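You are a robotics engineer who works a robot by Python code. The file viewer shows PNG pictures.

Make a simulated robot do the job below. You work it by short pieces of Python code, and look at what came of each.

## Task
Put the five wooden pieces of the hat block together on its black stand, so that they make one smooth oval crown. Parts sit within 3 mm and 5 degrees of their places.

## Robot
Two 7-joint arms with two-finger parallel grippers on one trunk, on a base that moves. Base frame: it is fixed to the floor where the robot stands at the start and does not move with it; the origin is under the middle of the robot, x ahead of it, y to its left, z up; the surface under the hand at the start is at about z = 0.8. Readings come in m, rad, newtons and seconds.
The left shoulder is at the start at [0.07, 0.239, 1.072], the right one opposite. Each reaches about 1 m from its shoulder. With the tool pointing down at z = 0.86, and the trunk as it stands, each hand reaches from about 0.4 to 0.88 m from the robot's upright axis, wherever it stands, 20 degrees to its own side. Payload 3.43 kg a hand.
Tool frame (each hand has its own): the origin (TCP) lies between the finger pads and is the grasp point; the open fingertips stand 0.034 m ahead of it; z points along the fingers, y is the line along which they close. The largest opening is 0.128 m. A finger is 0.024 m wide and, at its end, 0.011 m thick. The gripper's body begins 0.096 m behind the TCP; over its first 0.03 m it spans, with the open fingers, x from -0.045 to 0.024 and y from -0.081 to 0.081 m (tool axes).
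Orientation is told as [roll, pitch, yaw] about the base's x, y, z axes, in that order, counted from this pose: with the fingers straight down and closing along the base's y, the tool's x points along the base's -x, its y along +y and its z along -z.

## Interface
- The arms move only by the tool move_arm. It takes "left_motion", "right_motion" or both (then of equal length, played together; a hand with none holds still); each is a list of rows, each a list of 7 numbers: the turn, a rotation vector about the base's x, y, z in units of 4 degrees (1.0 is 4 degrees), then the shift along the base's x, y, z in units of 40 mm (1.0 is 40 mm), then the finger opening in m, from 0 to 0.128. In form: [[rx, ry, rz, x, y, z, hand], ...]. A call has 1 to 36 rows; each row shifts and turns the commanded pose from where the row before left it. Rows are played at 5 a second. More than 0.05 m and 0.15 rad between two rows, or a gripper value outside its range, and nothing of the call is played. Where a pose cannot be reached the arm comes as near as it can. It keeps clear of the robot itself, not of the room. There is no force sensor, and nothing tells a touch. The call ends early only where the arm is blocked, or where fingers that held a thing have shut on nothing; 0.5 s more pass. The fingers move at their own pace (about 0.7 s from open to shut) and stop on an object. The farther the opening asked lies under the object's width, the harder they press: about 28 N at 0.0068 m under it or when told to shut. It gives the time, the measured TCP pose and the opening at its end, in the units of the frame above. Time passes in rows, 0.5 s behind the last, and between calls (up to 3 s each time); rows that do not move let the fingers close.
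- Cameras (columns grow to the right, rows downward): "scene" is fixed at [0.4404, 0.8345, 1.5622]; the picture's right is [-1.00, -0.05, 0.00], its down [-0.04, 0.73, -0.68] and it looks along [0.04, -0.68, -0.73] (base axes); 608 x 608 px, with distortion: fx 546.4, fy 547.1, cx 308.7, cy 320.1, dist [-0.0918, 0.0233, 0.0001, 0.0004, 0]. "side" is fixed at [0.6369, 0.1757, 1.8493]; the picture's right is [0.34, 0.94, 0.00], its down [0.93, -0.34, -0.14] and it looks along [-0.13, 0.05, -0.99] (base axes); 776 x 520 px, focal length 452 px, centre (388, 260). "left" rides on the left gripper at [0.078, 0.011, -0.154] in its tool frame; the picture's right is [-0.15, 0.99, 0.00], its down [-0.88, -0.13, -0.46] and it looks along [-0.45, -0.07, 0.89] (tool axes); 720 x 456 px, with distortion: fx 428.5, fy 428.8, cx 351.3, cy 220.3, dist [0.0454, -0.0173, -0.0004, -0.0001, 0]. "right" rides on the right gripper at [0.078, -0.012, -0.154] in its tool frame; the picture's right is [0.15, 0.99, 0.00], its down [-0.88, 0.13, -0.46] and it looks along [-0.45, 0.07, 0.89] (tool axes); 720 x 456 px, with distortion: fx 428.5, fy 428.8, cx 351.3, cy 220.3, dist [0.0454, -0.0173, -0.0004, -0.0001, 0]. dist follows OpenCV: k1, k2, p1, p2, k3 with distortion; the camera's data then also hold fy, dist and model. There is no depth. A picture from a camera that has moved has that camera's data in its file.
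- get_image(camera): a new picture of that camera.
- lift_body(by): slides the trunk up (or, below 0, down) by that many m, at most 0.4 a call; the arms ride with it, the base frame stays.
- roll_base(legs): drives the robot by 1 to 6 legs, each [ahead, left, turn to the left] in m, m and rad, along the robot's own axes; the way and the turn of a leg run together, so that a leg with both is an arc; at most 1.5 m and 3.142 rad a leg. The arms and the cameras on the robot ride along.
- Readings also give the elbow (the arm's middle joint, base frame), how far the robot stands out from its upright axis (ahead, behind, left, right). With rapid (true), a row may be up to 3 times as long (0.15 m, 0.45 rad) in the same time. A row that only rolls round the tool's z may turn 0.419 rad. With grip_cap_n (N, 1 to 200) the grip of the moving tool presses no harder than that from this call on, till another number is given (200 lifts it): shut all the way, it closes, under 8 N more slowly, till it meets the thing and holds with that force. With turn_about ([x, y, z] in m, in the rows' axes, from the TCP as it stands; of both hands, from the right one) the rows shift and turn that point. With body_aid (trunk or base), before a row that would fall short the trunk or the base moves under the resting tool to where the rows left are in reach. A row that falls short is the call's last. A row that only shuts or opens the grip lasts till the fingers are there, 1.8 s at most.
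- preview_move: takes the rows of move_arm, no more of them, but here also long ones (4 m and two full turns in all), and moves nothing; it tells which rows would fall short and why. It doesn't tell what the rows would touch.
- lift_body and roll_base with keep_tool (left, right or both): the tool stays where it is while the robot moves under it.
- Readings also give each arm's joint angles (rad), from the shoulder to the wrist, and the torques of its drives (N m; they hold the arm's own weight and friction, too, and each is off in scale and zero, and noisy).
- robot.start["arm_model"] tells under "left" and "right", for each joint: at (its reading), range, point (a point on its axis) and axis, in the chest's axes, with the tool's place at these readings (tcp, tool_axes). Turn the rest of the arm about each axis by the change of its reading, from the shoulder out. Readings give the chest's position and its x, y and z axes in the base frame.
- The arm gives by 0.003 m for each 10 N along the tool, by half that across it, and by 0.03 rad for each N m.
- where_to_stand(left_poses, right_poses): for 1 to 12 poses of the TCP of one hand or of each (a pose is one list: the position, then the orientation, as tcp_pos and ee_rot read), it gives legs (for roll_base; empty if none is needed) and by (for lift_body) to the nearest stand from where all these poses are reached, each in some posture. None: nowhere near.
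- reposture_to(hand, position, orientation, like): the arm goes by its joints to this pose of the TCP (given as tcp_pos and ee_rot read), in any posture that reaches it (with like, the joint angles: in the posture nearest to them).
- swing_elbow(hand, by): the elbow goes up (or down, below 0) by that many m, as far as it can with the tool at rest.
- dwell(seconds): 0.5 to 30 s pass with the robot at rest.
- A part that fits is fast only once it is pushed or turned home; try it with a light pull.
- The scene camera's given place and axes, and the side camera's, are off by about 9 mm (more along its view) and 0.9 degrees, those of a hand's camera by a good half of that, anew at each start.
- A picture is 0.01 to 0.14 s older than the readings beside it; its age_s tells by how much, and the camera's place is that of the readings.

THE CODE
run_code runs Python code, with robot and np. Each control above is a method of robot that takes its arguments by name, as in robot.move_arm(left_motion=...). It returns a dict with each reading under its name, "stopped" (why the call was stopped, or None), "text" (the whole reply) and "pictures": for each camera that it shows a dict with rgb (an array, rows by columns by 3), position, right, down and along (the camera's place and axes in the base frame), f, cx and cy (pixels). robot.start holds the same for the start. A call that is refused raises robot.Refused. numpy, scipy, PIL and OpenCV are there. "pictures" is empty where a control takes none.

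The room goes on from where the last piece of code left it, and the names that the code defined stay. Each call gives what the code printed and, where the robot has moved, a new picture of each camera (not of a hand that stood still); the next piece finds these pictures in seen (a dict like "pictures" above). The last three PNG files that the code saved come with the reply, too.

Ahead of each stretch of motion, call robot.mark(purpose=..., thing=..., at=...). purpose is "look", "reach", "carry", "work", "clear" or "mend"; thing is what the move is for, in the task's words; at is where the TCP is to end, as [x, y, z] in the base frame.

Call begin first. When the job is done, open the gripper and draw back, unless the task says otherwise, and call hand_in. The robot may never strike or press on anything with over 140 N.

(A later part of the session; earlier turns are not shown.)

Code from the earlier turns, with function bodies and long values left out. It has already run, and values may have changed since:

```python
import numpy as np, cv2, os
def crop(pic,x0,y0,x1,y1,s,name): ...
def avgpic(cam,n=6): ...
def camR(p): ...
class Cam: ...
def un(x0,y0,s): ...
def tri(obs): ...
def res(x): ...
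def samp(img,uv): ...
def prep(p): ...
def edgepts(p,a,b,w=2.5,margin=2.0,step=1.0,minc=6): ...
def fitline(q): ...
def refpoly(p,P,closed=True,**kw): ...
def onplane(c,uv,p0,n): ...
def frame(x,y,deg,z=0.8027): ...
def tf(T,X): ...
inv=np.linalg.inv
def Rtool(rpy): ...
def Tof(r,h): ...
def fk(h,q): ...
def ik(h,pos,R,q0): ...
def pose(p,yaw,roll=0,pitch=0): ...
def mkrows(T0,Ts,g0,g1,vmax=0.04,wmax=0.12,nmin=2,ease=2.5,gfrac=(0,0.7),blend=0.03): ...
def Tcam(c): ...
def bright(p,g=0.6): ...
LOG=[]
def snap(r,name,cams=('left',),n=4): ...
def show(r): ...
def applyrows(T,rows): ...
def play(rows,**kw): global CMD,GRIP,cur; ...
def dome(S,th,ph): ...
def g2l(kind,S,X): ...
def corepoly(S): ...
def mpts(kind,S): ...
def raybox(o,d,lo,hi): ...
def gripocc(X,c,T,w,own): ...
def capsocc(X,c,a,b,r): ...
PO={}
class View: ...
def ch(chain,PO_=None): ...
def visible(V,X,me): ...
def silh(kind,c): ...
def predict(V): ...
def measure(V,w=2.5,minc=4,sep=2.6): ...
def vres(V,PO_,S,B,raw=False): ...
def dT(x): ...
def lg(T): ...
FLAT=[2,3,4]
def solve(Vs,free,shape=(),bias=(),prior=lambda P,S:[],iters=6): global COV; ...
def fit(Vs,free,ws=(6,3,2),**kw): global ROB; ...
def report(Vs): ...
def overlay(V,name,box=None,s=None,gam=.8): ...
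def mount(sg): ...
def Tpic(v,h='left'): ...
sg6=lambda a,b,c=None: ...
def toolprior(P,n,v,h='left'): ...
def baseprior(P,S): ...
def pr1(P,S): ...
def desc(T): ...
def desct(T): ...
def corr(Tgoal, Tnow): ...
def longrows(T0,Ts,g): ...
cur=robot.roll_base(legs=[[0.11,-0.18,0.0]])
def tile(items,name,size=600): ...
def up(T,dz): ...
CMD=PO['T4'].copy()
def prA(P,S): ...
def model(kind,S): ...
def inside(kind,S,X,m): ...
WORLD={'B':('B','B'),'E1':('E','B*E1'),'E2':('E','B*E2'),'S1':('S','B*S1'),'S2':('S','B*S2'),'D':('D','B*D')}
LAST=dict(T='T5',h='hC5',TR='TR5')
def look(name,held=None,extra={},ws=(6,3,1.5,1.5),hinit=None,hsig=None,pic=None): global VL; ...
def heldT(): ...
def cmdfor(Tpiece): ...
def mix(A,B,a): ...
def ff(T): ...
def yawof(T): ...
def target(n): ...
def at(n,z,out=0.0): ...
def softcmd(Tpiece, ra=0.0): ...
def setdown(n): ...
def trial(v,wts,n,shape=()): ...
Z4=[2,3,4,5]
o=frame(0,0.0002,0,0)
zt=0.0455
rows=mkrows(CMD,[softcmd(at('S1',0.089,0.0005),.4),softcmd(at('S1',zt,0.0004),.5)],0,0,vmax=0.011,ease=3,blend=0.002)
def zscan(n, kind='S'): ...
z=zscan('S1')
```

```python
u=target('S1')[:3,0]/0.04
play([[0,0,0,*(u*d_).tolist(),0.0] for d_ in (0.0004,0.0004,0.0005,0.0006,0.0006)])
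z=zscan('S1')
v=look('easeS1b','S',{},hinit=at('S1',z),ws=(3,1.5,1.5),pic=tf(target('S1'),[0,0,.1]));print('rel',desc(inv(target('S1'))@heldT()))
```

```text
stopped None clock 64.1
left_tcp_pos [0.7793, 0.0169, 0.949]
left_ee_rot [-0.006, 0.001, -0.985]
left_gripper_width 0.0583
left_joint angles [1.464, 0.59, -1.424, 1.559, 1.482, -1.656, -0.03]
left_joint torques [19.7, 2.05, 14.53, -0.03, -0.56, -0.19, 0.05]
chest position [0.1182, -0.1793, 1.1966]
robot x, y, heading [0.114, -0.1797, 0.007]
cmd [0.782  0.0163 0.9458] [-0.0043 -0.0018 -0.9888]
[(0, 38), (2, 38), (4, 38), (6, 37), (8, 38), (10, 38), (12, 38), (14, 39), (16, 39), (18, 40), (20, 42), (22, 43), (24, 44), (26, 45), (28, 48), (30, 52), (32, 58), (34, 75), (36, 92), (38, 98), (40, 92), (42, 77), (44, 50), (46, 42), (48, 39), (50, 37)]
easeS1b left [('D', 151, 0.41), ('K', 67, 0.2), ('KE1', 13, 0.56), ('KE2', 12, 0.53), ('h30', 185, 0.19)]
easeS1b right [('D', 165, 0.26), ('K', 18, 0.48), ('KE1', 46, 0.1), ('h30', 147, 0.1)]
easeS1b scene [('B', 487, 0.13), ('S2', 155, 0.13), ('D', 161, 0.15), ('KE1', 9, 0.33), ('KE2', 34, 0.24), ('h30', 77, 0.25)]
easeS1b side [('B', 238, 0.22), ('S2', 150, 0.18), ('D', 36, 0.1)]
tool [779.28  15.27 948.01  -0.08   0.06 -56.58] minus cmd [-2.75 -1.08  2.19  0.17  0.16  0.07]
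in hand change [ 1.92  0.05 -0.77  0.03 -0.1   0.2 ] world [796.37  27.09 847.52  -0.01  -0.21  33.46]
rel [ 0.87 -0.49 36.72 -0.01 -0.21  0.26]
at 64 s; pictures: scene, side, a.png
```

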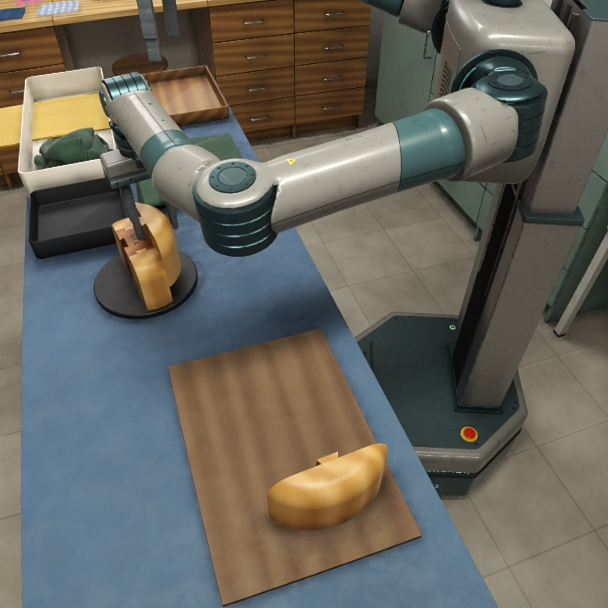

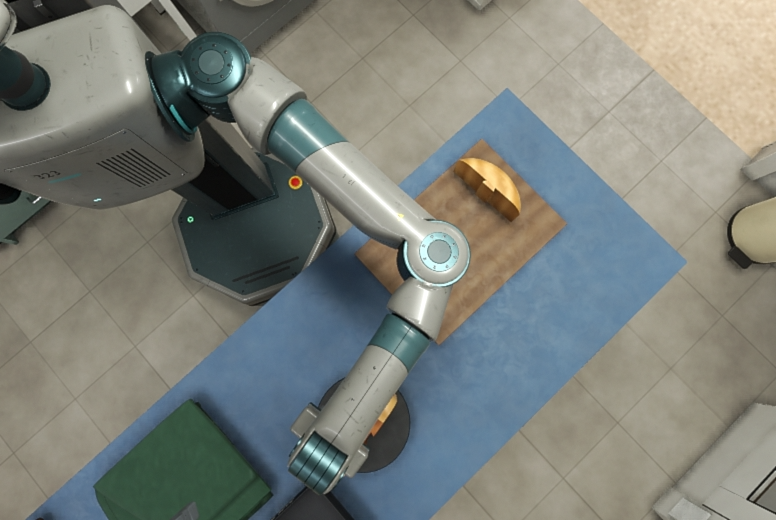

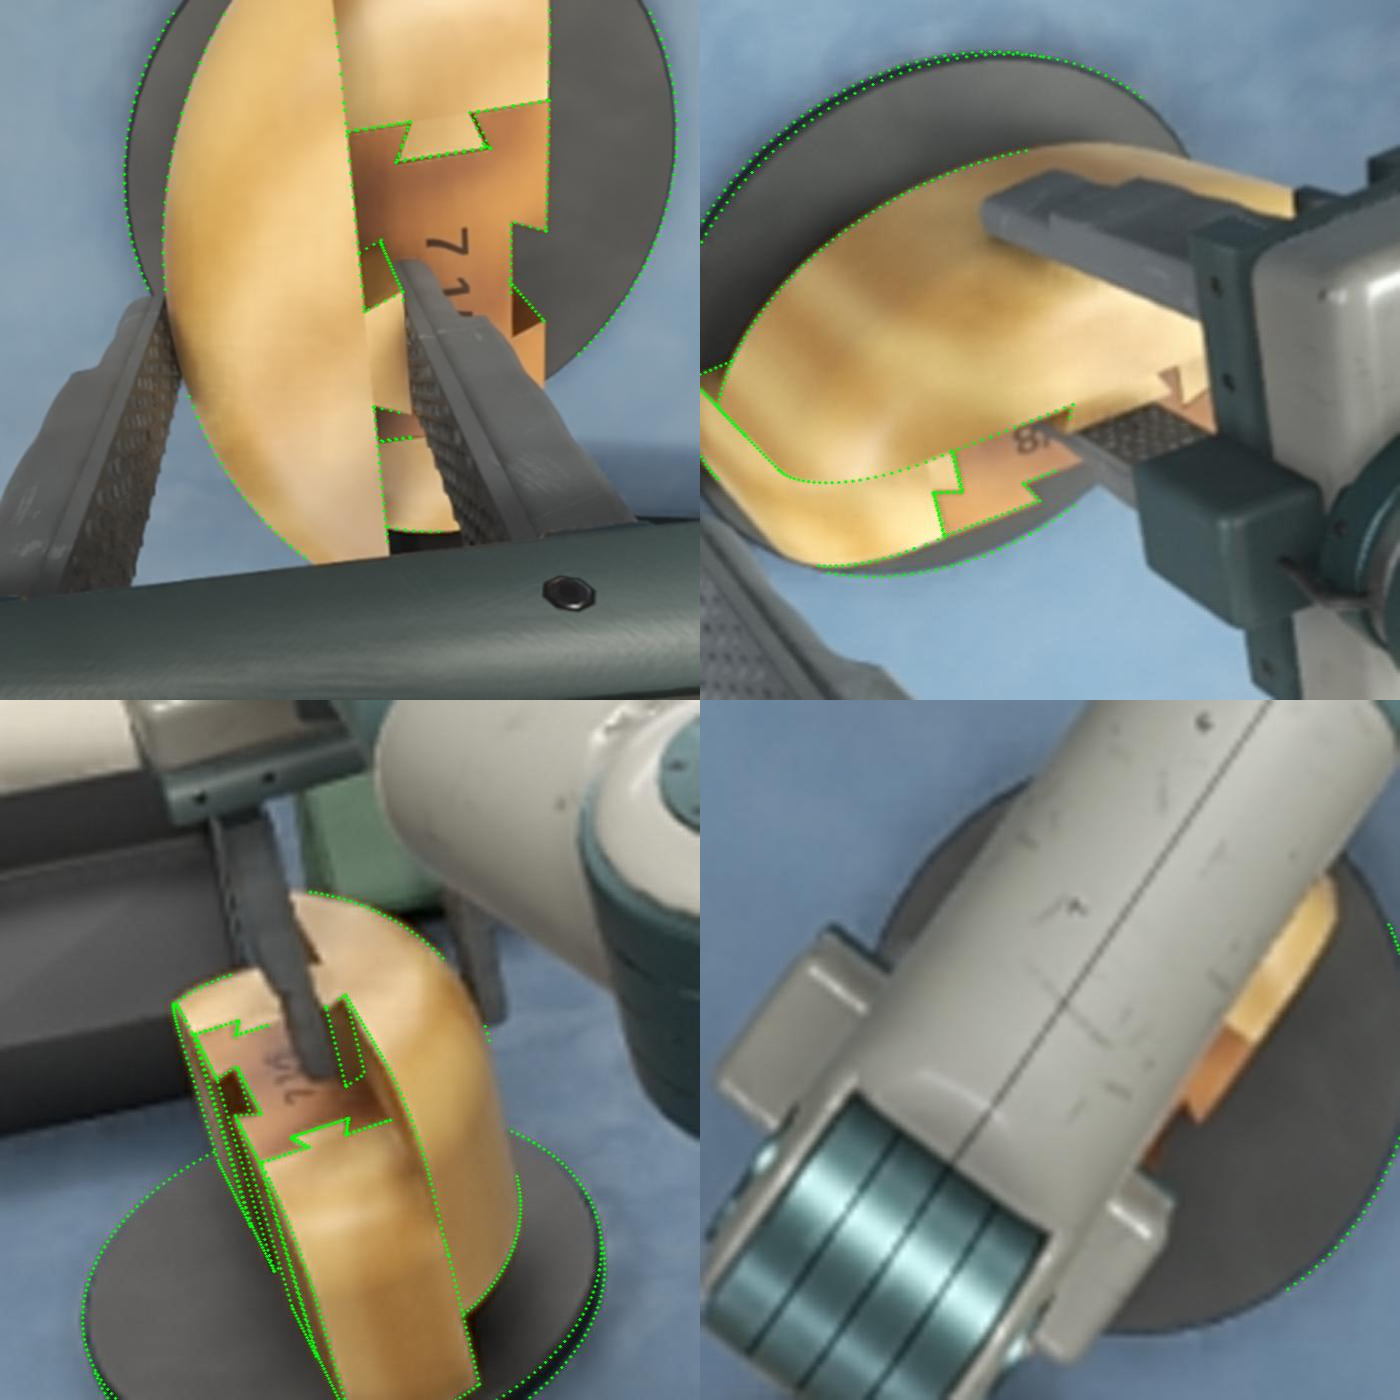

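```python
play([[0,0,0,*(u*d_+[0,0,-0.0002/.04]).tolist(),0.0] for d_ in (-0.0005,-0.0004,-0.0003,-0.0003,-0.0002)])
z=zscan('S1')
v=look('easeS1c','S',{},hinit=at('S1',z),ws=(3,1.5,1.5),pic=tf(target('S1'),[0,0,.1]));print('rel',desc(inv(target('S1'))@heldT()))
```

```text
stopped stopped in row 5 (left hand): the held thing left the tool; the commanded pose is now the measured one clock 65.8
left_tcp_pos [0.7789, 0.0164, 0.9487]
left_ee_rot [-0.001, -0.001, -0.982]
left_gripper_width 0.0495
left_joint angles [1.464, 0.588, -1.424, 1.564, 1.477, -1.655, -0.021]
left_joint torques [17.25, 0.98, 11.77, 1.25, 0.37, 0.21, 0.08]
chest position [0.1181, -0.179, 1.1967]
robot x, y, heading [0.1141, -0.1796, 0.007]
cmd [0.7806 0.0154 0.9448] [-0.0043 -0.0018 -0.9888]
[(0, 77), (2, 78), (4, 71), (6, 56), (8, 49), (10, 46), (12, 44), (14, 42), (16, 38), (18, 36), (20, 34), (22, 33), (24, 32), (26, 31), (28, 31), (30, 31), (32, 30), (34, 30), (36, 30), (38, 30), (40, 30), (42, 29), (44, 29), (46, 29), (48, 30), (50, 29)]
easeS1c left [('D', 156, 0.17), ('K', 91, 0.12), ('KE1', 5, 0.31), ('KE2', 12, 1.42), ('h31', 93, 0.25)]
easeS1c right [('D', 167, 0.14), ('K', 19, 0.05), ('KE1', 38, 0.12), ('h31', 85, 0.36)]
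easeS1c scene [('B', 487, 0.12), ('S2', 159, 0.15), ('D', 162, 0.15), ('KE1', 11, 0.34), ('KE2', 25, 0.26), ('h31', 52, 0.68)]
easeS1c side [('B', 238, 0.21), ('S2', 151, 0.19), ('D', 35, 0.11)]
tool [779.59  15.35 948.17  -0.12  -0.06 -56.33] minus cmd [-1.02 -0.06  3.35  0.13  0.04  0.32]
in hand change [-2.17 -0.57  0.81 -1.22  1.35 -0.33] world [794.38  24.91 813.48  -1.31   1.19  32.92]
rel [-1.99 -1.23  2.67 -1.31  1.19 -0.28]
at 69 s; pictures: scene, left, side, a.png
```

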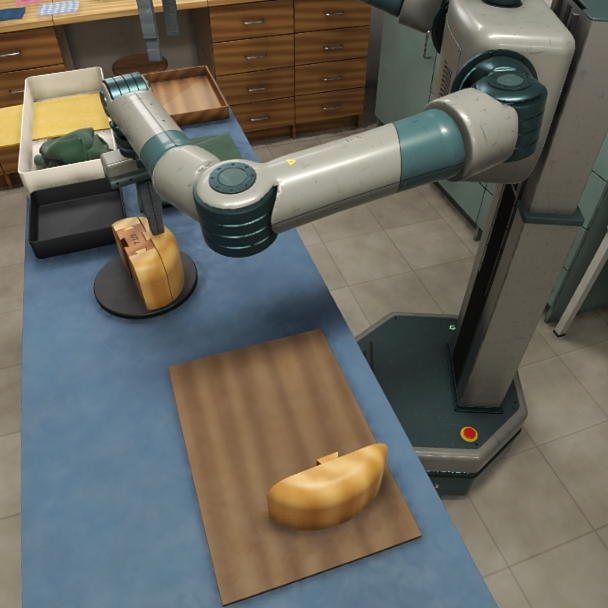

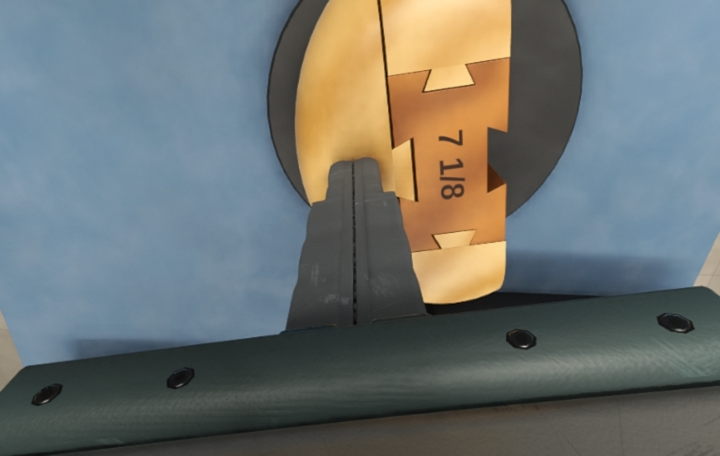

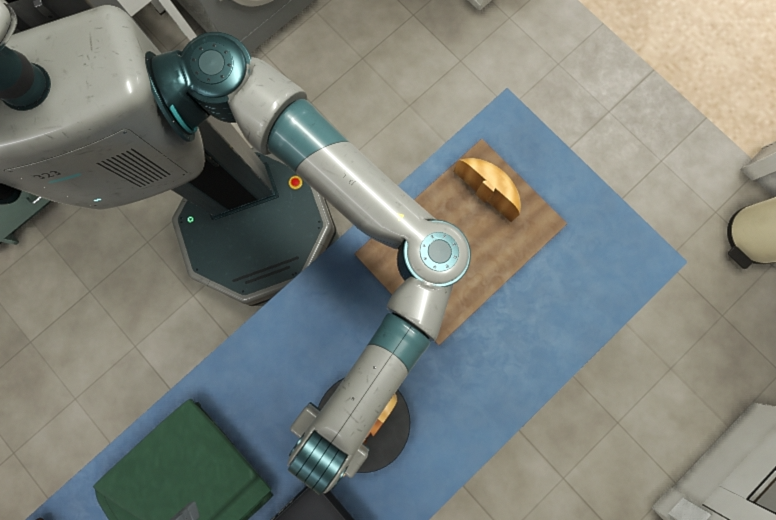

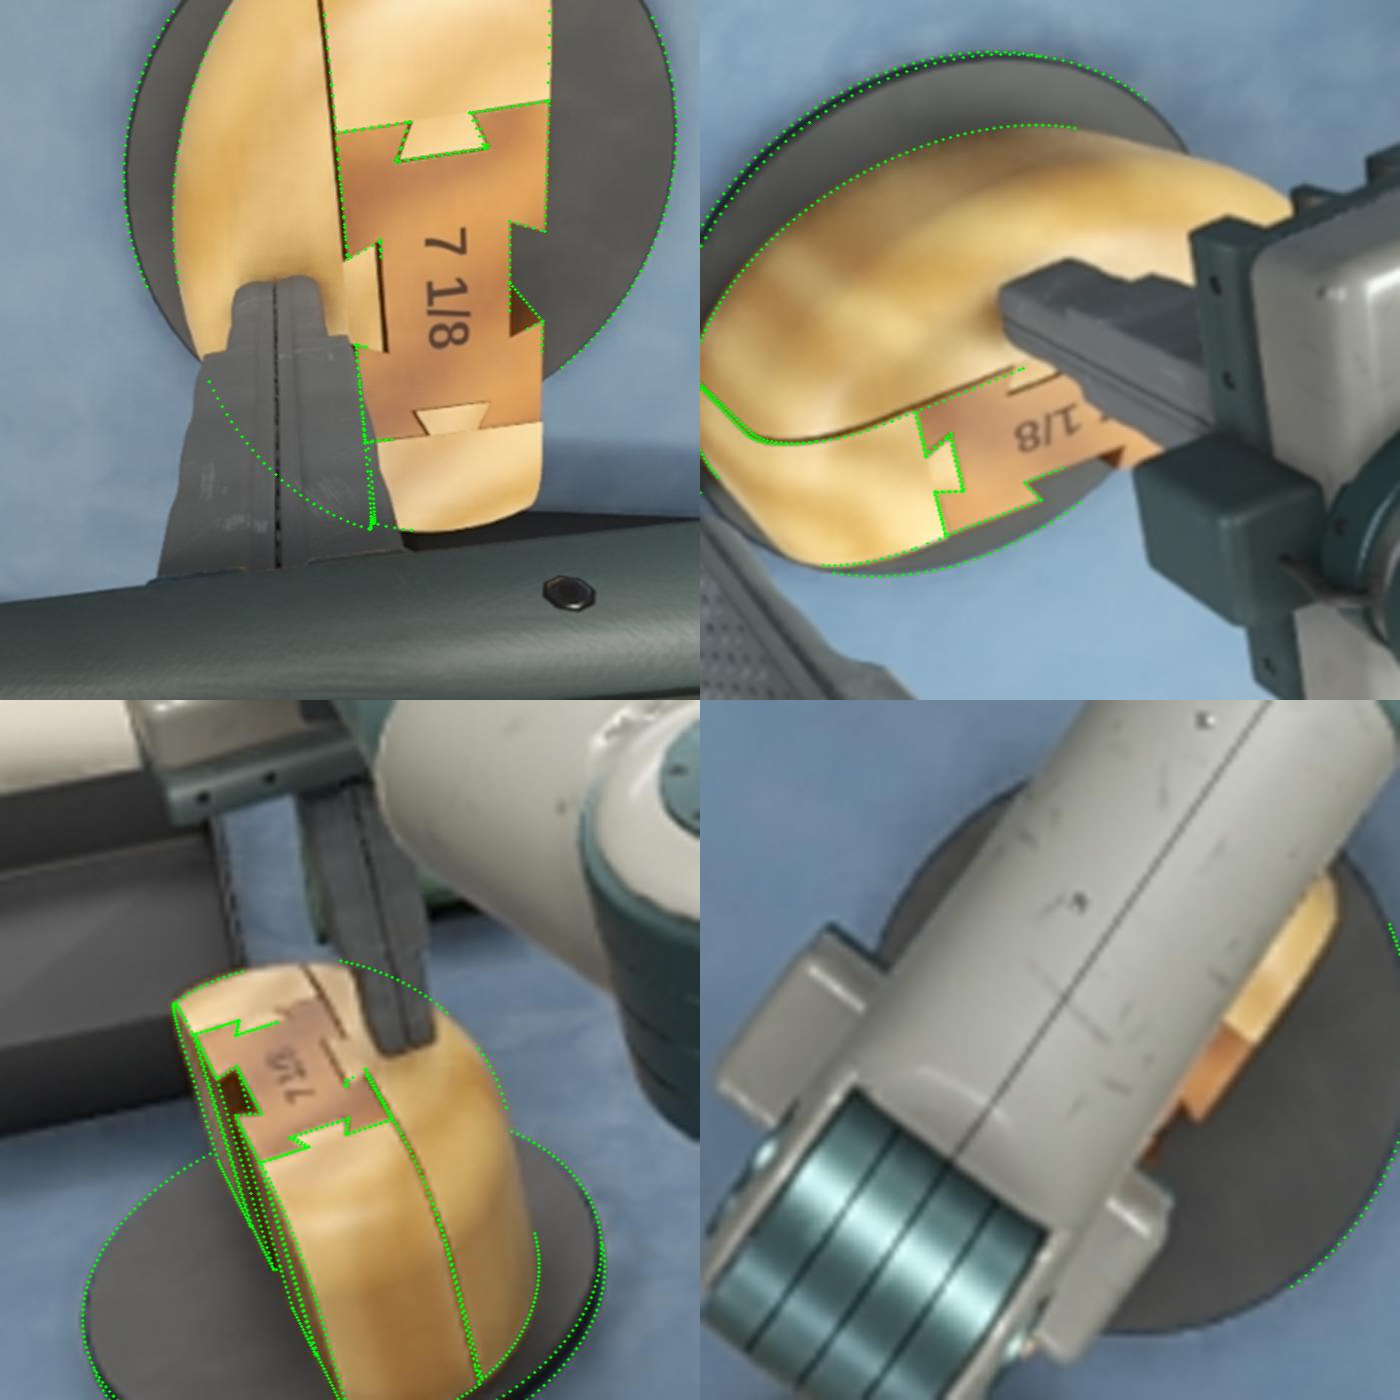

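```python
cur=dict(cur);cur['left_gripper_width']=0.0
PO['KS1']=inv(ch('B*D'))@at('S1',0,0.001);WORLD['KS1']=('S','B*D*KS1')
v=look('homeS1',None,{'K':FLAT,'KE1':FLAT,'KE2':FLAT,'KS1':Z4},ws=(1.5,1.5,1.2),pic=tf(target('S1'),[0,0,.07]))
for k in('K','KE1','KE2','KS1'): print(k,desc(PO[k]))
crop(bright(v['left'],.9),350,40,530,220,6,'b.png')
```

```text
homeS1 left [('D', 176, 0.17), ('K', 150, 0.16), ('KE1', 28, 0.1), ('KE2', 26, 0.11), ('KS1', 118, 0.16)]
homeS1 right [('D', 170, 0.11), ('K', 23, 0.09), ('KE1', 37, 0.1), ('KS1', 89, 0.24)]
homeS1 scene [('B', 487, 0.12), ('S2', 161, 0.14), ('D', 162, 0.14), ('KE1', 17, 0.37), ('KE2', 27, 0.14), ('KS1', 38, 0.35)]
homeS1 side [('B', 233, 0.2), ('S2', 151, 0.19), ('D', 35, 0.12)]
tool [779.86  15.34 948.22  -0.19  -0.03 -56.34] minus cmd [-0.75 -0.07  3.4   0.06  0.07  0.31]
K [-0.43  0.37  0.    0.    0.   -0.01]
KE1 [-45.6   -0.28  -0.06   0.     0.     0.2 ]
KE2 [ 44.92   0.24   0.24   0.     0.   179.96]
KS1 [ -0.62  27.69   0.49   0.     0.   -90.26]
at 69 s; pictures: a.png, b.png
```

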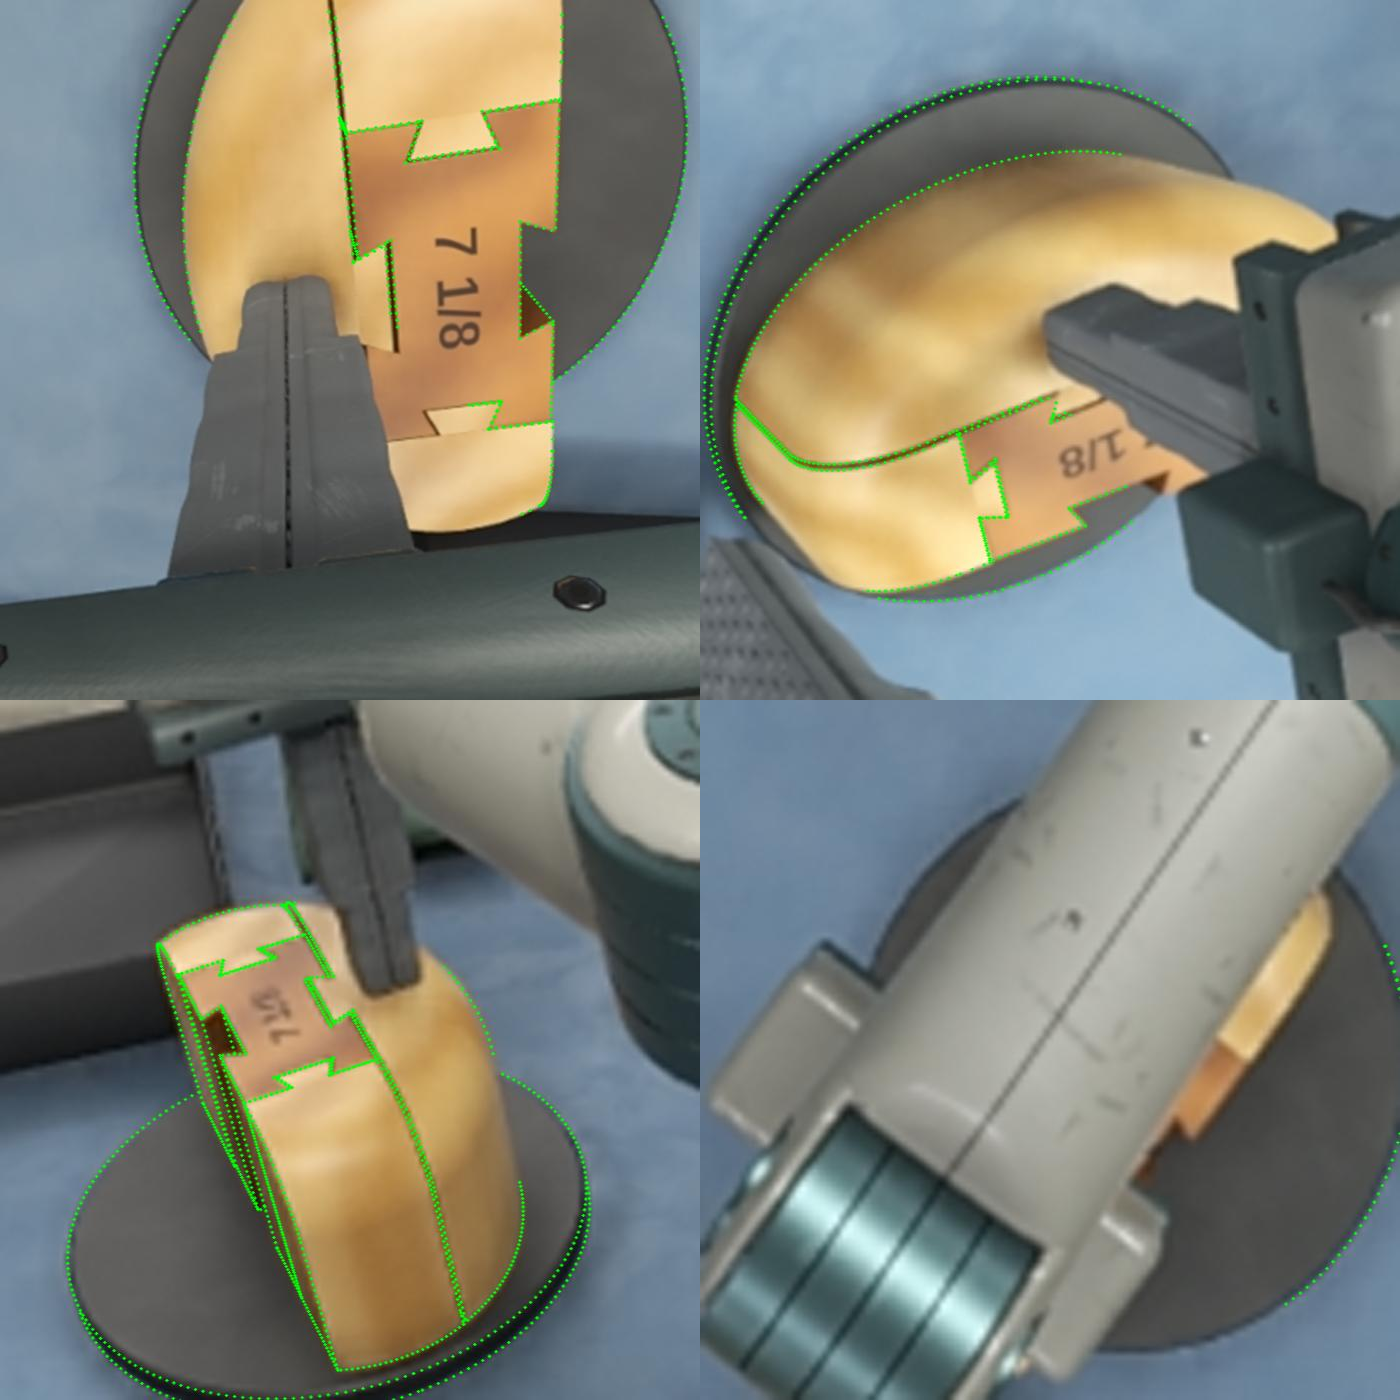

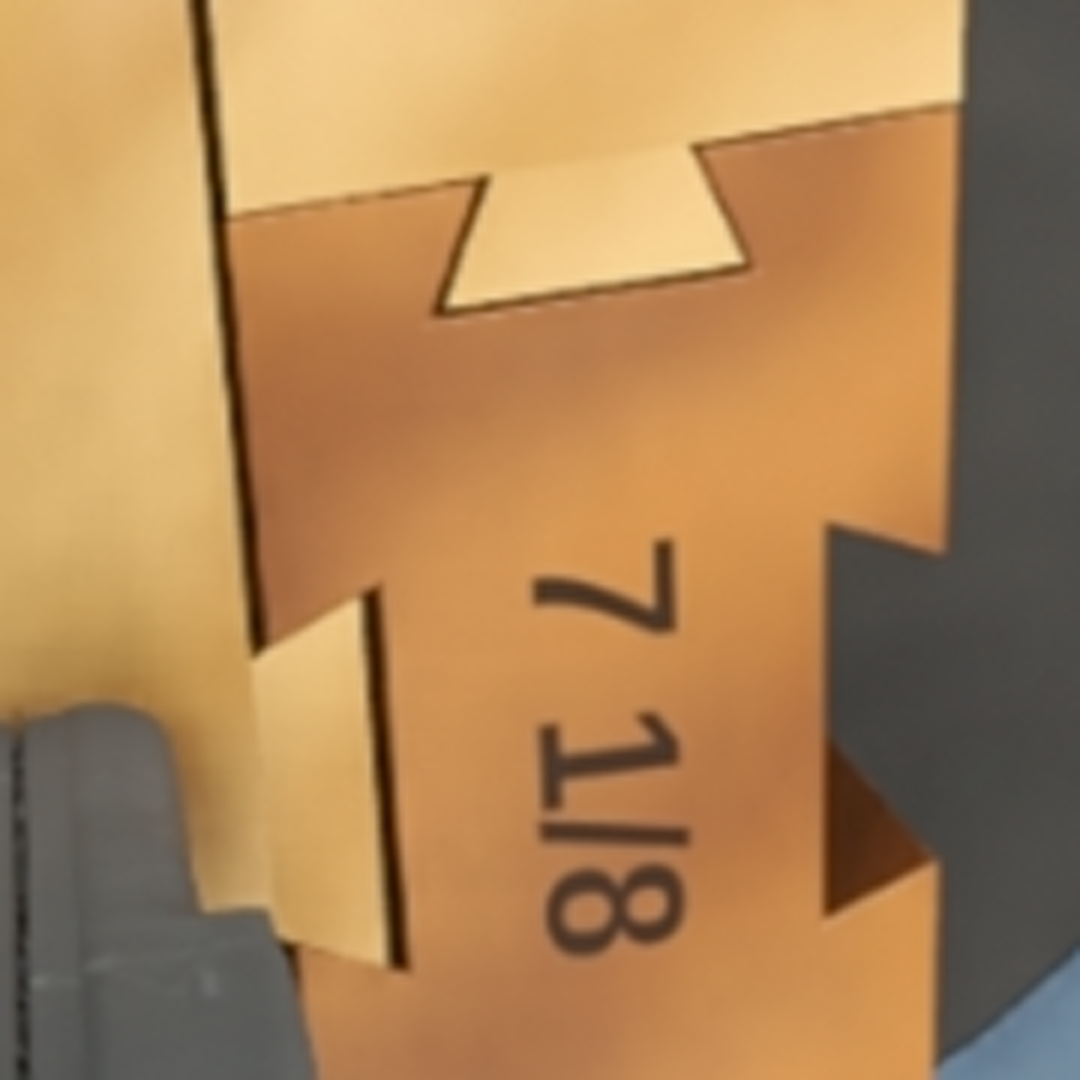

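```python
CMD=PO[LAST['T']].copy()
robot.mark(purpose='work',thing='first side piece of the hat block',at=[0.780,0.015,0.944])
play([[0,0,0,0,0,-d_/.04,0.0] for d_ in (0.003,0.0025,0.0015)],grip_cap_n=200)
v=look('pressS1',None,{'K':FLAT,'KE1':FLAT,'KE2':FLAT,'KS1':Z4},ws=(3,1.5,1.2))
for k in('K','KE1','KE2','KS1'): print(k,desc(PO[k]))
OFF=np.array([-0.0003,0.0,0.0])
TE=ch('B*S2');G=ff(pose(tf(TE,[-0.0206,0,0.094])[0],yawof(TE)+90))
robot.mark(purpose='reach',thing='second side piece of the hat block',at=[float(x) for x in G[:3,3]])
rows=mkrows(CMD,[up(CMD,0.04),up(G,0.085),G],0.0,0.085,vmax=0.045,wmax=0.135,blend=0.025,gfrac=(0.12,0.5));print(len(rows))
pv=robot.preview_move(left_motion=rows)['text'];print(pv)
if pv.startswith('every row') and cur['stopped'] is None:
    play(rows)
    v=look('atS2');print('tool in piece',desct(inv(TE)@PO[LAST['T']]))
```

```text
stopped None clock 69.6
left_tcp_pos [0.7791, 0.0164, 0.9486]
left_ee_rot [-0.001, -0.001, -0.982]
left_gripper_width 0.0001
left_joint angles [1.461, 0.586, -1.421, 1.555, 1.475, -1.655, -0.026]
left_joint torques [13.37, -0.05, 6.93, 0.87, -0.17, 0.91, 0.26]
chest position [0.1181, -0.1784, 1.1959]
robot x, y, heading [0.114, -0.1796, 0.007]
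cmd [0.7799 0.0153 0.9412] [-0.0033 -0.0006 -0.9833]
pressS1 left [('D', 177, 0.16), ('K', 149, 0.16), ('KE1', 26, 0.11), ('KE2', 28, 0.12), ('KS1', 117, 0.17)]
pressS1 right [('D', 167, 0.09), ('K', 23, 0.08), ('KE1', 35, 0.08), ('KS1', 86, 0.22)]
pressS1 scene [('B', 487, 0.13), ('S2', 158, 0.15), ('D', 161, 0.14), ('KE1', 17, 0.35), ('KE2', 27, 0.15), ('KS1', 38, 0.37)]
pressS1 side [('B', 235, 0.21), ('S2', 149, 0.19), ('D', 36, 0.1)]
tool [779.49  15.58 948.05  -0.    -0.01 -56.36] minus cmd [-0.37  0.24  6.83  0.19  0.02 -0.02]
K [-0.21  0.48  0.    0.    0.   -0.02]
KE1 [-45.55  -0.17  -0.06   0.     0.     0.22]
KE2 [ 44.84   0.37   0.24   0.     0.   179.86]
KS1 [ -0.51  27.79   0.46   0.     0.   -90.28]
19
every row is in reach
stopped None clock 74.4
left_tcp_pos [0.4142, 0.5, 0.8985]
left_ee_rot [0.0, 0.002, 0.463]
left_gripper_width 0.085
left_joint angles [1.344, 1.881, -1.595, 1.92, 1.55, -1.321, 0.504]
left_joint torques [1.77, 4.43, 13.52, -0.43, 0.01, 0.01, 0.12]
chest position [0.1172, -0.1779, 1.1984]
robot x, y, heading [0.114, -0.1796, 0.007]
cmd [0.4166 0.5008 0.8983] [-0.      0.      0.4691]
atS2 left [('B', 52, 0.49), ('S2', 250, 0.17)]
atS2 right [('D', 192, 0.11), ('K', 41, 0.06), ('KE1', 36, 0.09), ('KE2', 48, 0.14), ('KS1', 103, 0.29)]
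atS2 scene [('B', 350, 0.13), ('S2', 68, 0.17), ('D', 162, 0.14), ('KE1', 18, 0.32), ('KE2', 27, 0.19), ('KS1', 58, 0.23)]
atS2 side [('B', 255, 0.29), ('S2', 43, 0.19), ('D', 91, 0.17), ('K', 16, 0.18), ('KE1', 19, 0.22), ('KE2', 24, 0.17), ('KS1', 58, 0.11)]
tool [413.97 499.46 897.47   0.1    0.1   26.54] minus cmd [-2.63 -1.31 -0.84  0.1   0.1  -0.34]
tool in piece [-20.49  -2.66  93.15   0.1    0.1   89.66]
at 74 s; pictures: scene, left, side
```

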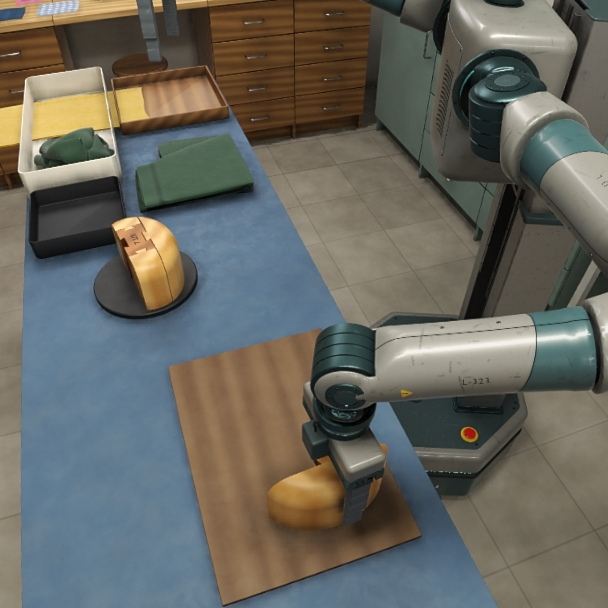

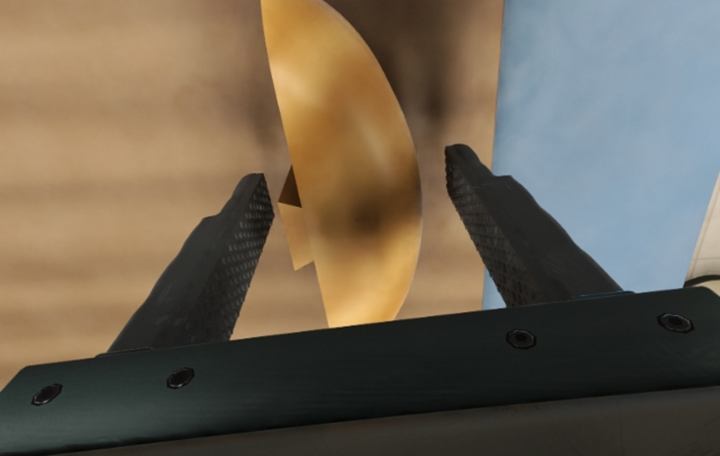

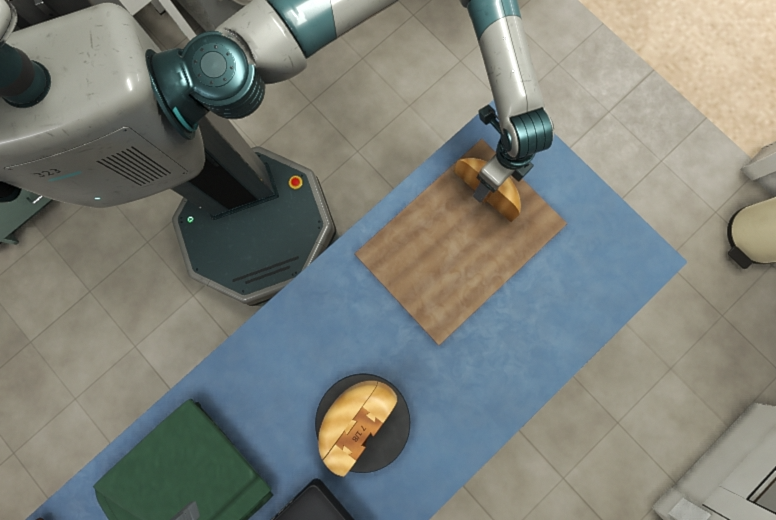

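```python
u=TE[:3,1]*0.0022+[0,0,0.0035]
play([[0,0,0.3/4,*(u/0.04).tolist(),0.077],[0,0,0,0,0,0,0.07],[0,0,0,0,0,0,0.0]])
del WORLD['S2']
v=look('gripS2','S',{'K':FLAT,'KE1':FLAT,'KE2':FLAT,'KS1':FLAT},hinit=TE,ws=(3,1.5,1.2))
for k in('K','KE1','KE2','KS1'): print(k,desc(PO[k]))
if 0.055<cur['left_gripper_width']<0.061:
    OFF=np.array([-0.0010,0.0006,0.001])
    GT=ff(at('S2',0,0.002)@inv(PO[LAST['h']]))
    robot.mark(purpose='carry',thing='second side piece of the hat block',at=[float(x) for x in up(GT,0.041)[:3,3]])
    Wm=mix(CMD,up(GT,0.13),0.55)
    rows=mkrows(CMD,[up(CMD,0.06),Wm,up(GT,0.13),up(GT,0.110)],0,0,vmax=0.042,wmax=0.135,blend=0.025);print(len(rows))
    pv=robot.preview_move(left_motion=rows)['text'];print(pv)
    if pv.startswith('every row'):
        play(rows)
        v=look('overS2','S',{},pic=tf(target('S2'),[0,0,.1]));print('rel',desc(inv(target('S2'))@heldT()),'K',desc(PO['K']))
```

```text
stopped None clock 75.8
left_tcp_pos [0.4168, 0.5014, 0.9019]
left_ee_rot [-0.002, 0.005, 0.473]
left_gripper_width 0.0584
left_joint angles [1.346, 1.876, -1.583, 1.911, 1.56, -1.333, 0.508]
left_joint torques [1.02, 4.47, 12.75, 0.18, 0.15, 0.09, 0.11]
chest position [0.1171, -0.1778, 1.1984]
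robot x, y, heading [0.114, -0.1796, 0.007]
cmd [0.4186 0.5018 0.9018] [-0.      0.      0.4743]
gripS2 left [('B', 46, 0.27), ('h35', 203, 0.16)]
gripS2 right [('D', 193, 0.12), ('K', 41, 0.05), ('KE1', 37, 0.05), ('KE2', 48, 0.13), ('KS1', 105, 0.24)]
gripS2 scene [('B', 349, 0.12), ('D', 163, 0.14), ('KE1', 18, 0.3), ('KE2', 27, 0.19), ('KS1', 59, 0.27), ('h35', 76, 0.2)]
gripS2 side [('B', 254, 0.28), ('D', 91, 0.17), ('K', 16, 0.06), ('KE1', 19, 0.06), ('KE2', 24, 0.14), ('KS1', 59, 0.13), ('h35', 42, 0.3)]
tool [417.38 500.75 902.07  -0.1    0.32  27.06] minus cmd [-1.18 -1.01  0.26 -0.1   0.32 -0.12]
in hand change [ 0.42  0.56  1.27 -0.07  0.14  0.  ] world [426.09 482.15 805.    -0.04   0.09 -63.04]
K [-0.09  0.66  0.    0.    0.   -0.01]
KE1 [-45.29  -0.09  -0.06   0.     0.     0.06]
KE2 [ 44.79   0.61   0.24   0.     0.   179.48]
KS1 [  0.17  27.5    0.46   0.     0.   -90.78]
19
every row is in reach
stopped None clock 80.2
left_tcp_pos [0.8585, 0.0666, 1.0167]
left_ee_rot [-0.005, 0.004, -0.988]
left_gripper_width 0.0584
left_joint angles [1.546, 0.513, -1.349, 1.185, 1.47, -1.758, -0.33]
left_joint torques [21.92, 0.35, 13.35, 0.76, -0.09, 0.14, 0.1]
chest position [0.1205, -0.1786, 1.2005]
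robot x, y, heading [0.114, -0.1796, 0.007]
cmd [0.8593 0.0672 1.0168] [-0.0034  0.0049 -0.9879]
overS2 left [('D', 71, 0.14), ('KE1', 8, 0.55), ('KS1', 100, 0.35), ('h36', 192, 0.23)]
overS2 right [('D', 129, 0.13), ('K', 41, 0.05), ('KE1', 38, 0.07), ('KE2', 47, 0.19), ('KS1', 101, 0.26), ('h36', 184, 0.15)]
overS2 scene [('B', 501, 0.11), ('D', 151, 0.16), ('KE1', 10, 0.27), ('KE2', 27, 0.17), ('KS1', 58, 0.29), ('h36', 63, 0.19)]
overS2 side [('B', 217, 0.19), ('D', 31, 0.2), ('KS1', 34, 0.17)]
tool [ 859.37   66.79 1016.63   -0.25    0.29  -56.64] minus cmd [ 0.04 -0.39 -0.21 -0.06  0.01 -0.04]
in hand change [ 0.06 -0.2   0.5   0.02 -0.09 -0.04] world [ 841.5    56.04  920.12    0.01   -0.15 -146.78]
rel [ -2.17   1.17 109.31   0.01  -0.15  -0.08] K [-0.09  0.66  0.    0.    0.   -0.01]
at 80 s; pictures: scene, left, side, a.png
```

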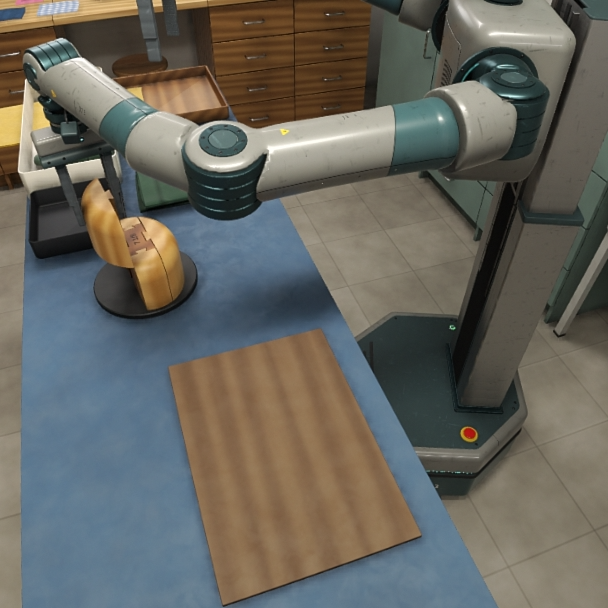

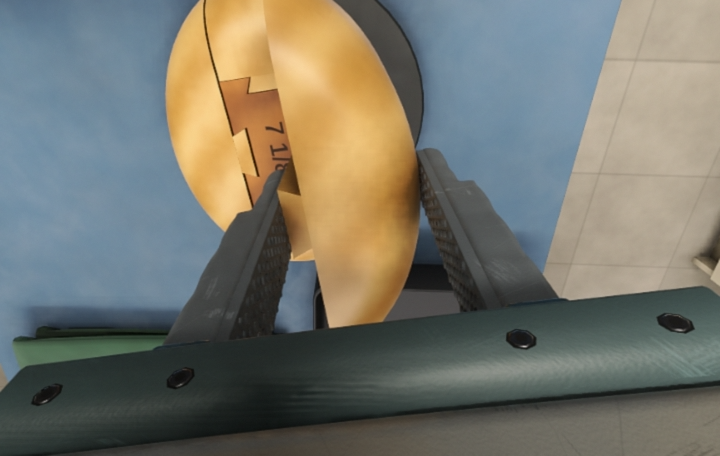

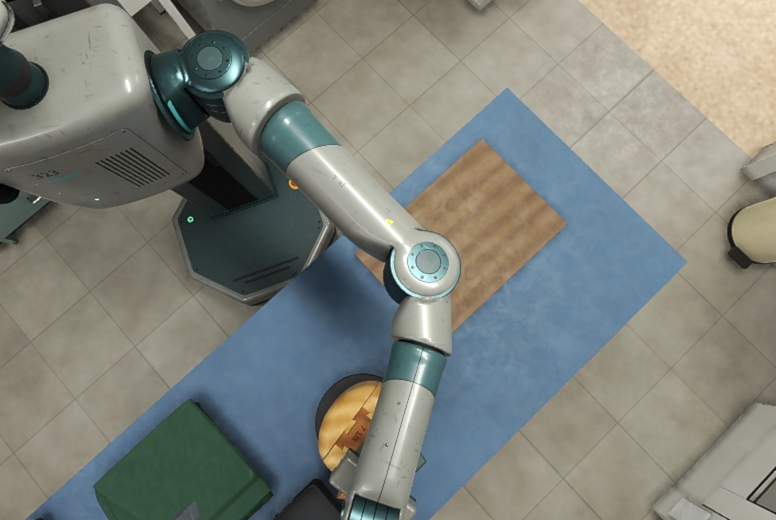

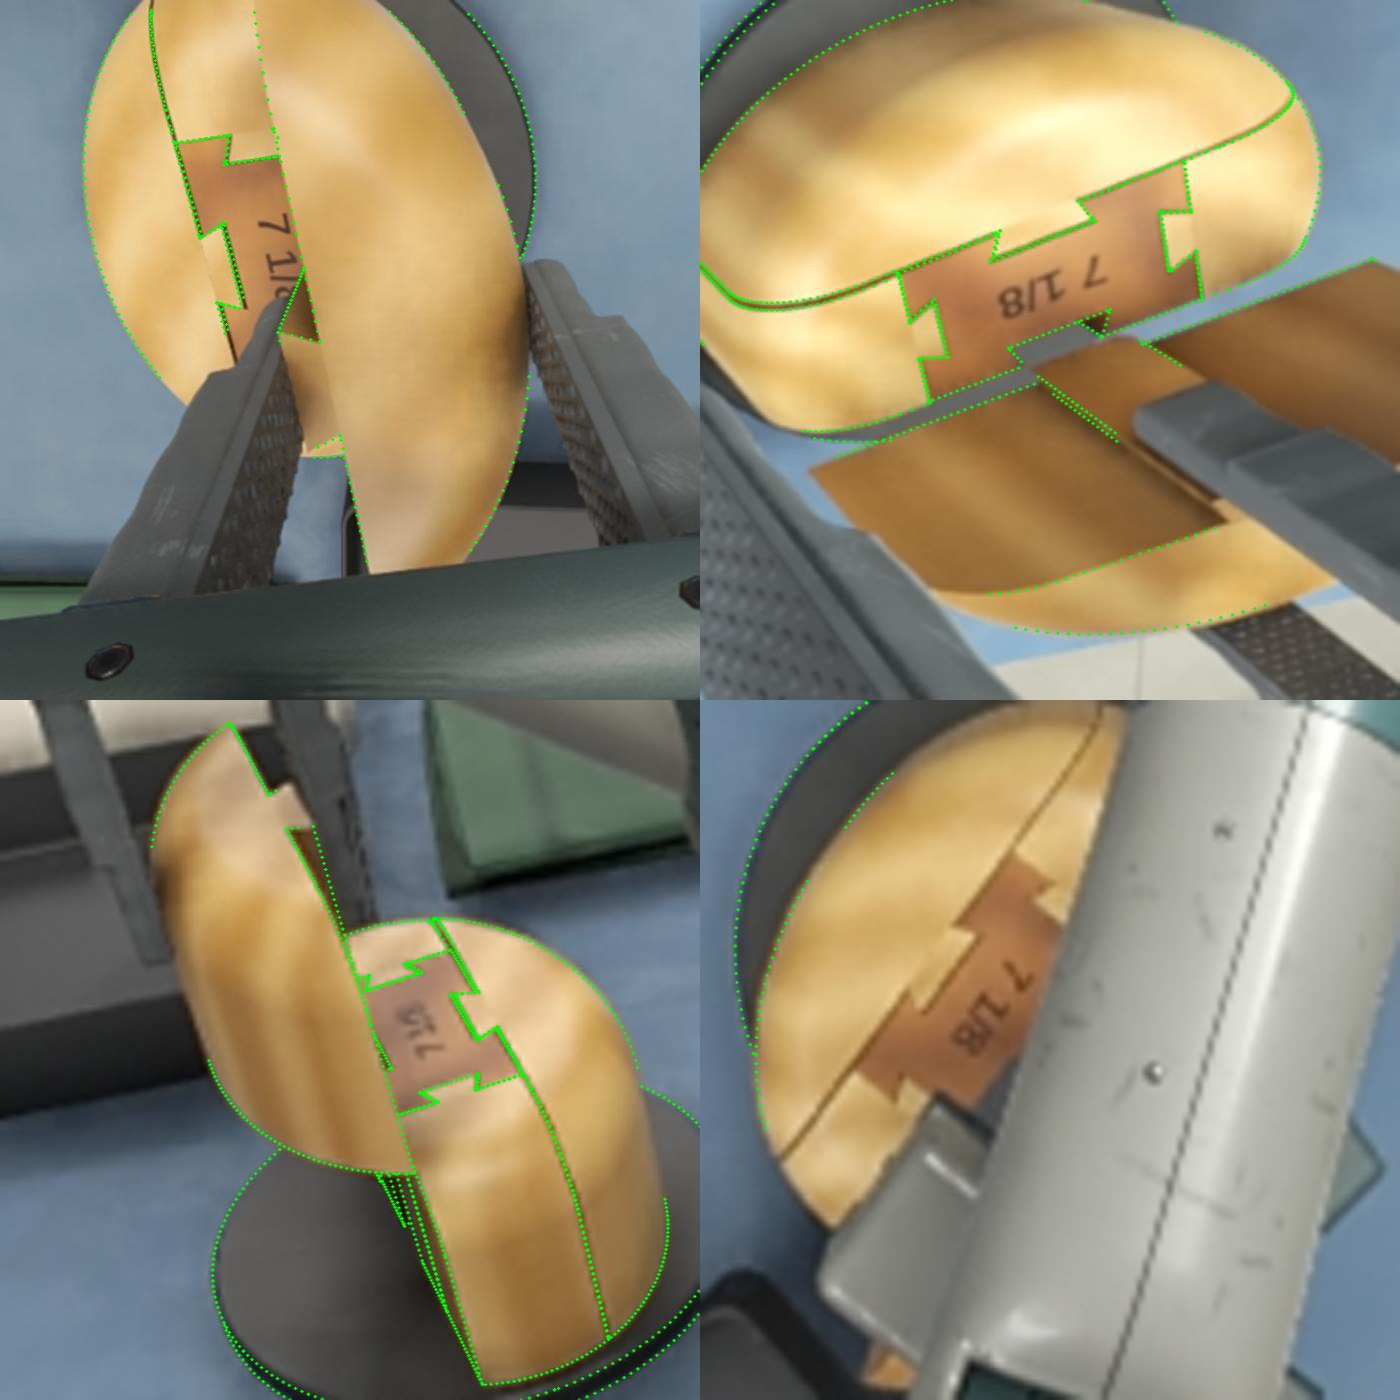

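```python
o=frame(0,0.0002,0,0)
rows=mkrows(CMD,[softcmd(at('S2',0.105,0.0020)@o,.5),softcmd(at('S2',0.096,0.0020)@o,.5)],0,0,vmax=0.004,ease=1,blend=0.001)
print(len(rows));play(rows)
v=look('inS2','S',{},ws=(4,2,1.5));print('rel',desc(inv(target('S2'))@heldT()),'K',desc(PO['K']))
crop(bright(v['right'],.8),540,120,700,240,7,'a.png')
```

```text
5
stopped None clock 82.4
left_tcp_pos [0.8561, 0.0682, 1.0036]
left_ee_rot [-0.005, 0.003, -0.987]
left_gripper_width 0.0584
left_joint angles [1.525, 0.524, -1.349, 1.206, 1.461, -1.74, -0.321]
left_joint torques [21.32, 1.54, 13.76, 1.41, -0.09, -0.17, 0.11]
chest position [0.1205, -0.1788, 1.2005]
robot x, y, heading [0.1141, -0.1797, 0.007]
cmd [0.8586 0.0678 1.0036] [-0.002   0.0049 -0.9872]
inS2 left [('D', 70, 0.11), ('KE1', 10, 0.37), ('KS1', 102, 0.5), ('h37', 198, 0.2)]
inS2 right [('D', 124, 0.1), ('K', 35, 0.24), ('KE1', 34, 0.2), ('KE2', 41, 0.16), ('KS1', 103, 0.25), ('h37', 120, 0.16)]
inS2 scene [('B', 501, 0.12), ('D', 149, 0.18), ('KE1', 3, 0.06), ('KE2', 27, 0.18), ('KS1', 57, 0.26), ('h37', 69, 0.21)]
inS2 side [('B', 218, 0.18), ('D', 31, 0.19), ('KS1', 34, 0.13)]
tool [ 856.99   67.8  1003.33   -0.28    0.17  -56.61] minus cmd [-1.56 -0.03 -0.23 -0.16 -0.11 -0.05]
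in hand change [ 0.08  0.   -0.16 -0.04 -0.04 -0.  ] world [ 839.12   56.8   906.67    0.08   -0.21 -146.75]
rel [-0.6  -0.78 95.87  0.08 -0.21 -0.05] K [-0.09  0.66  0.    0.    0.   -0.01]
at 82 s; pictures: scene, left, side, a.png
```

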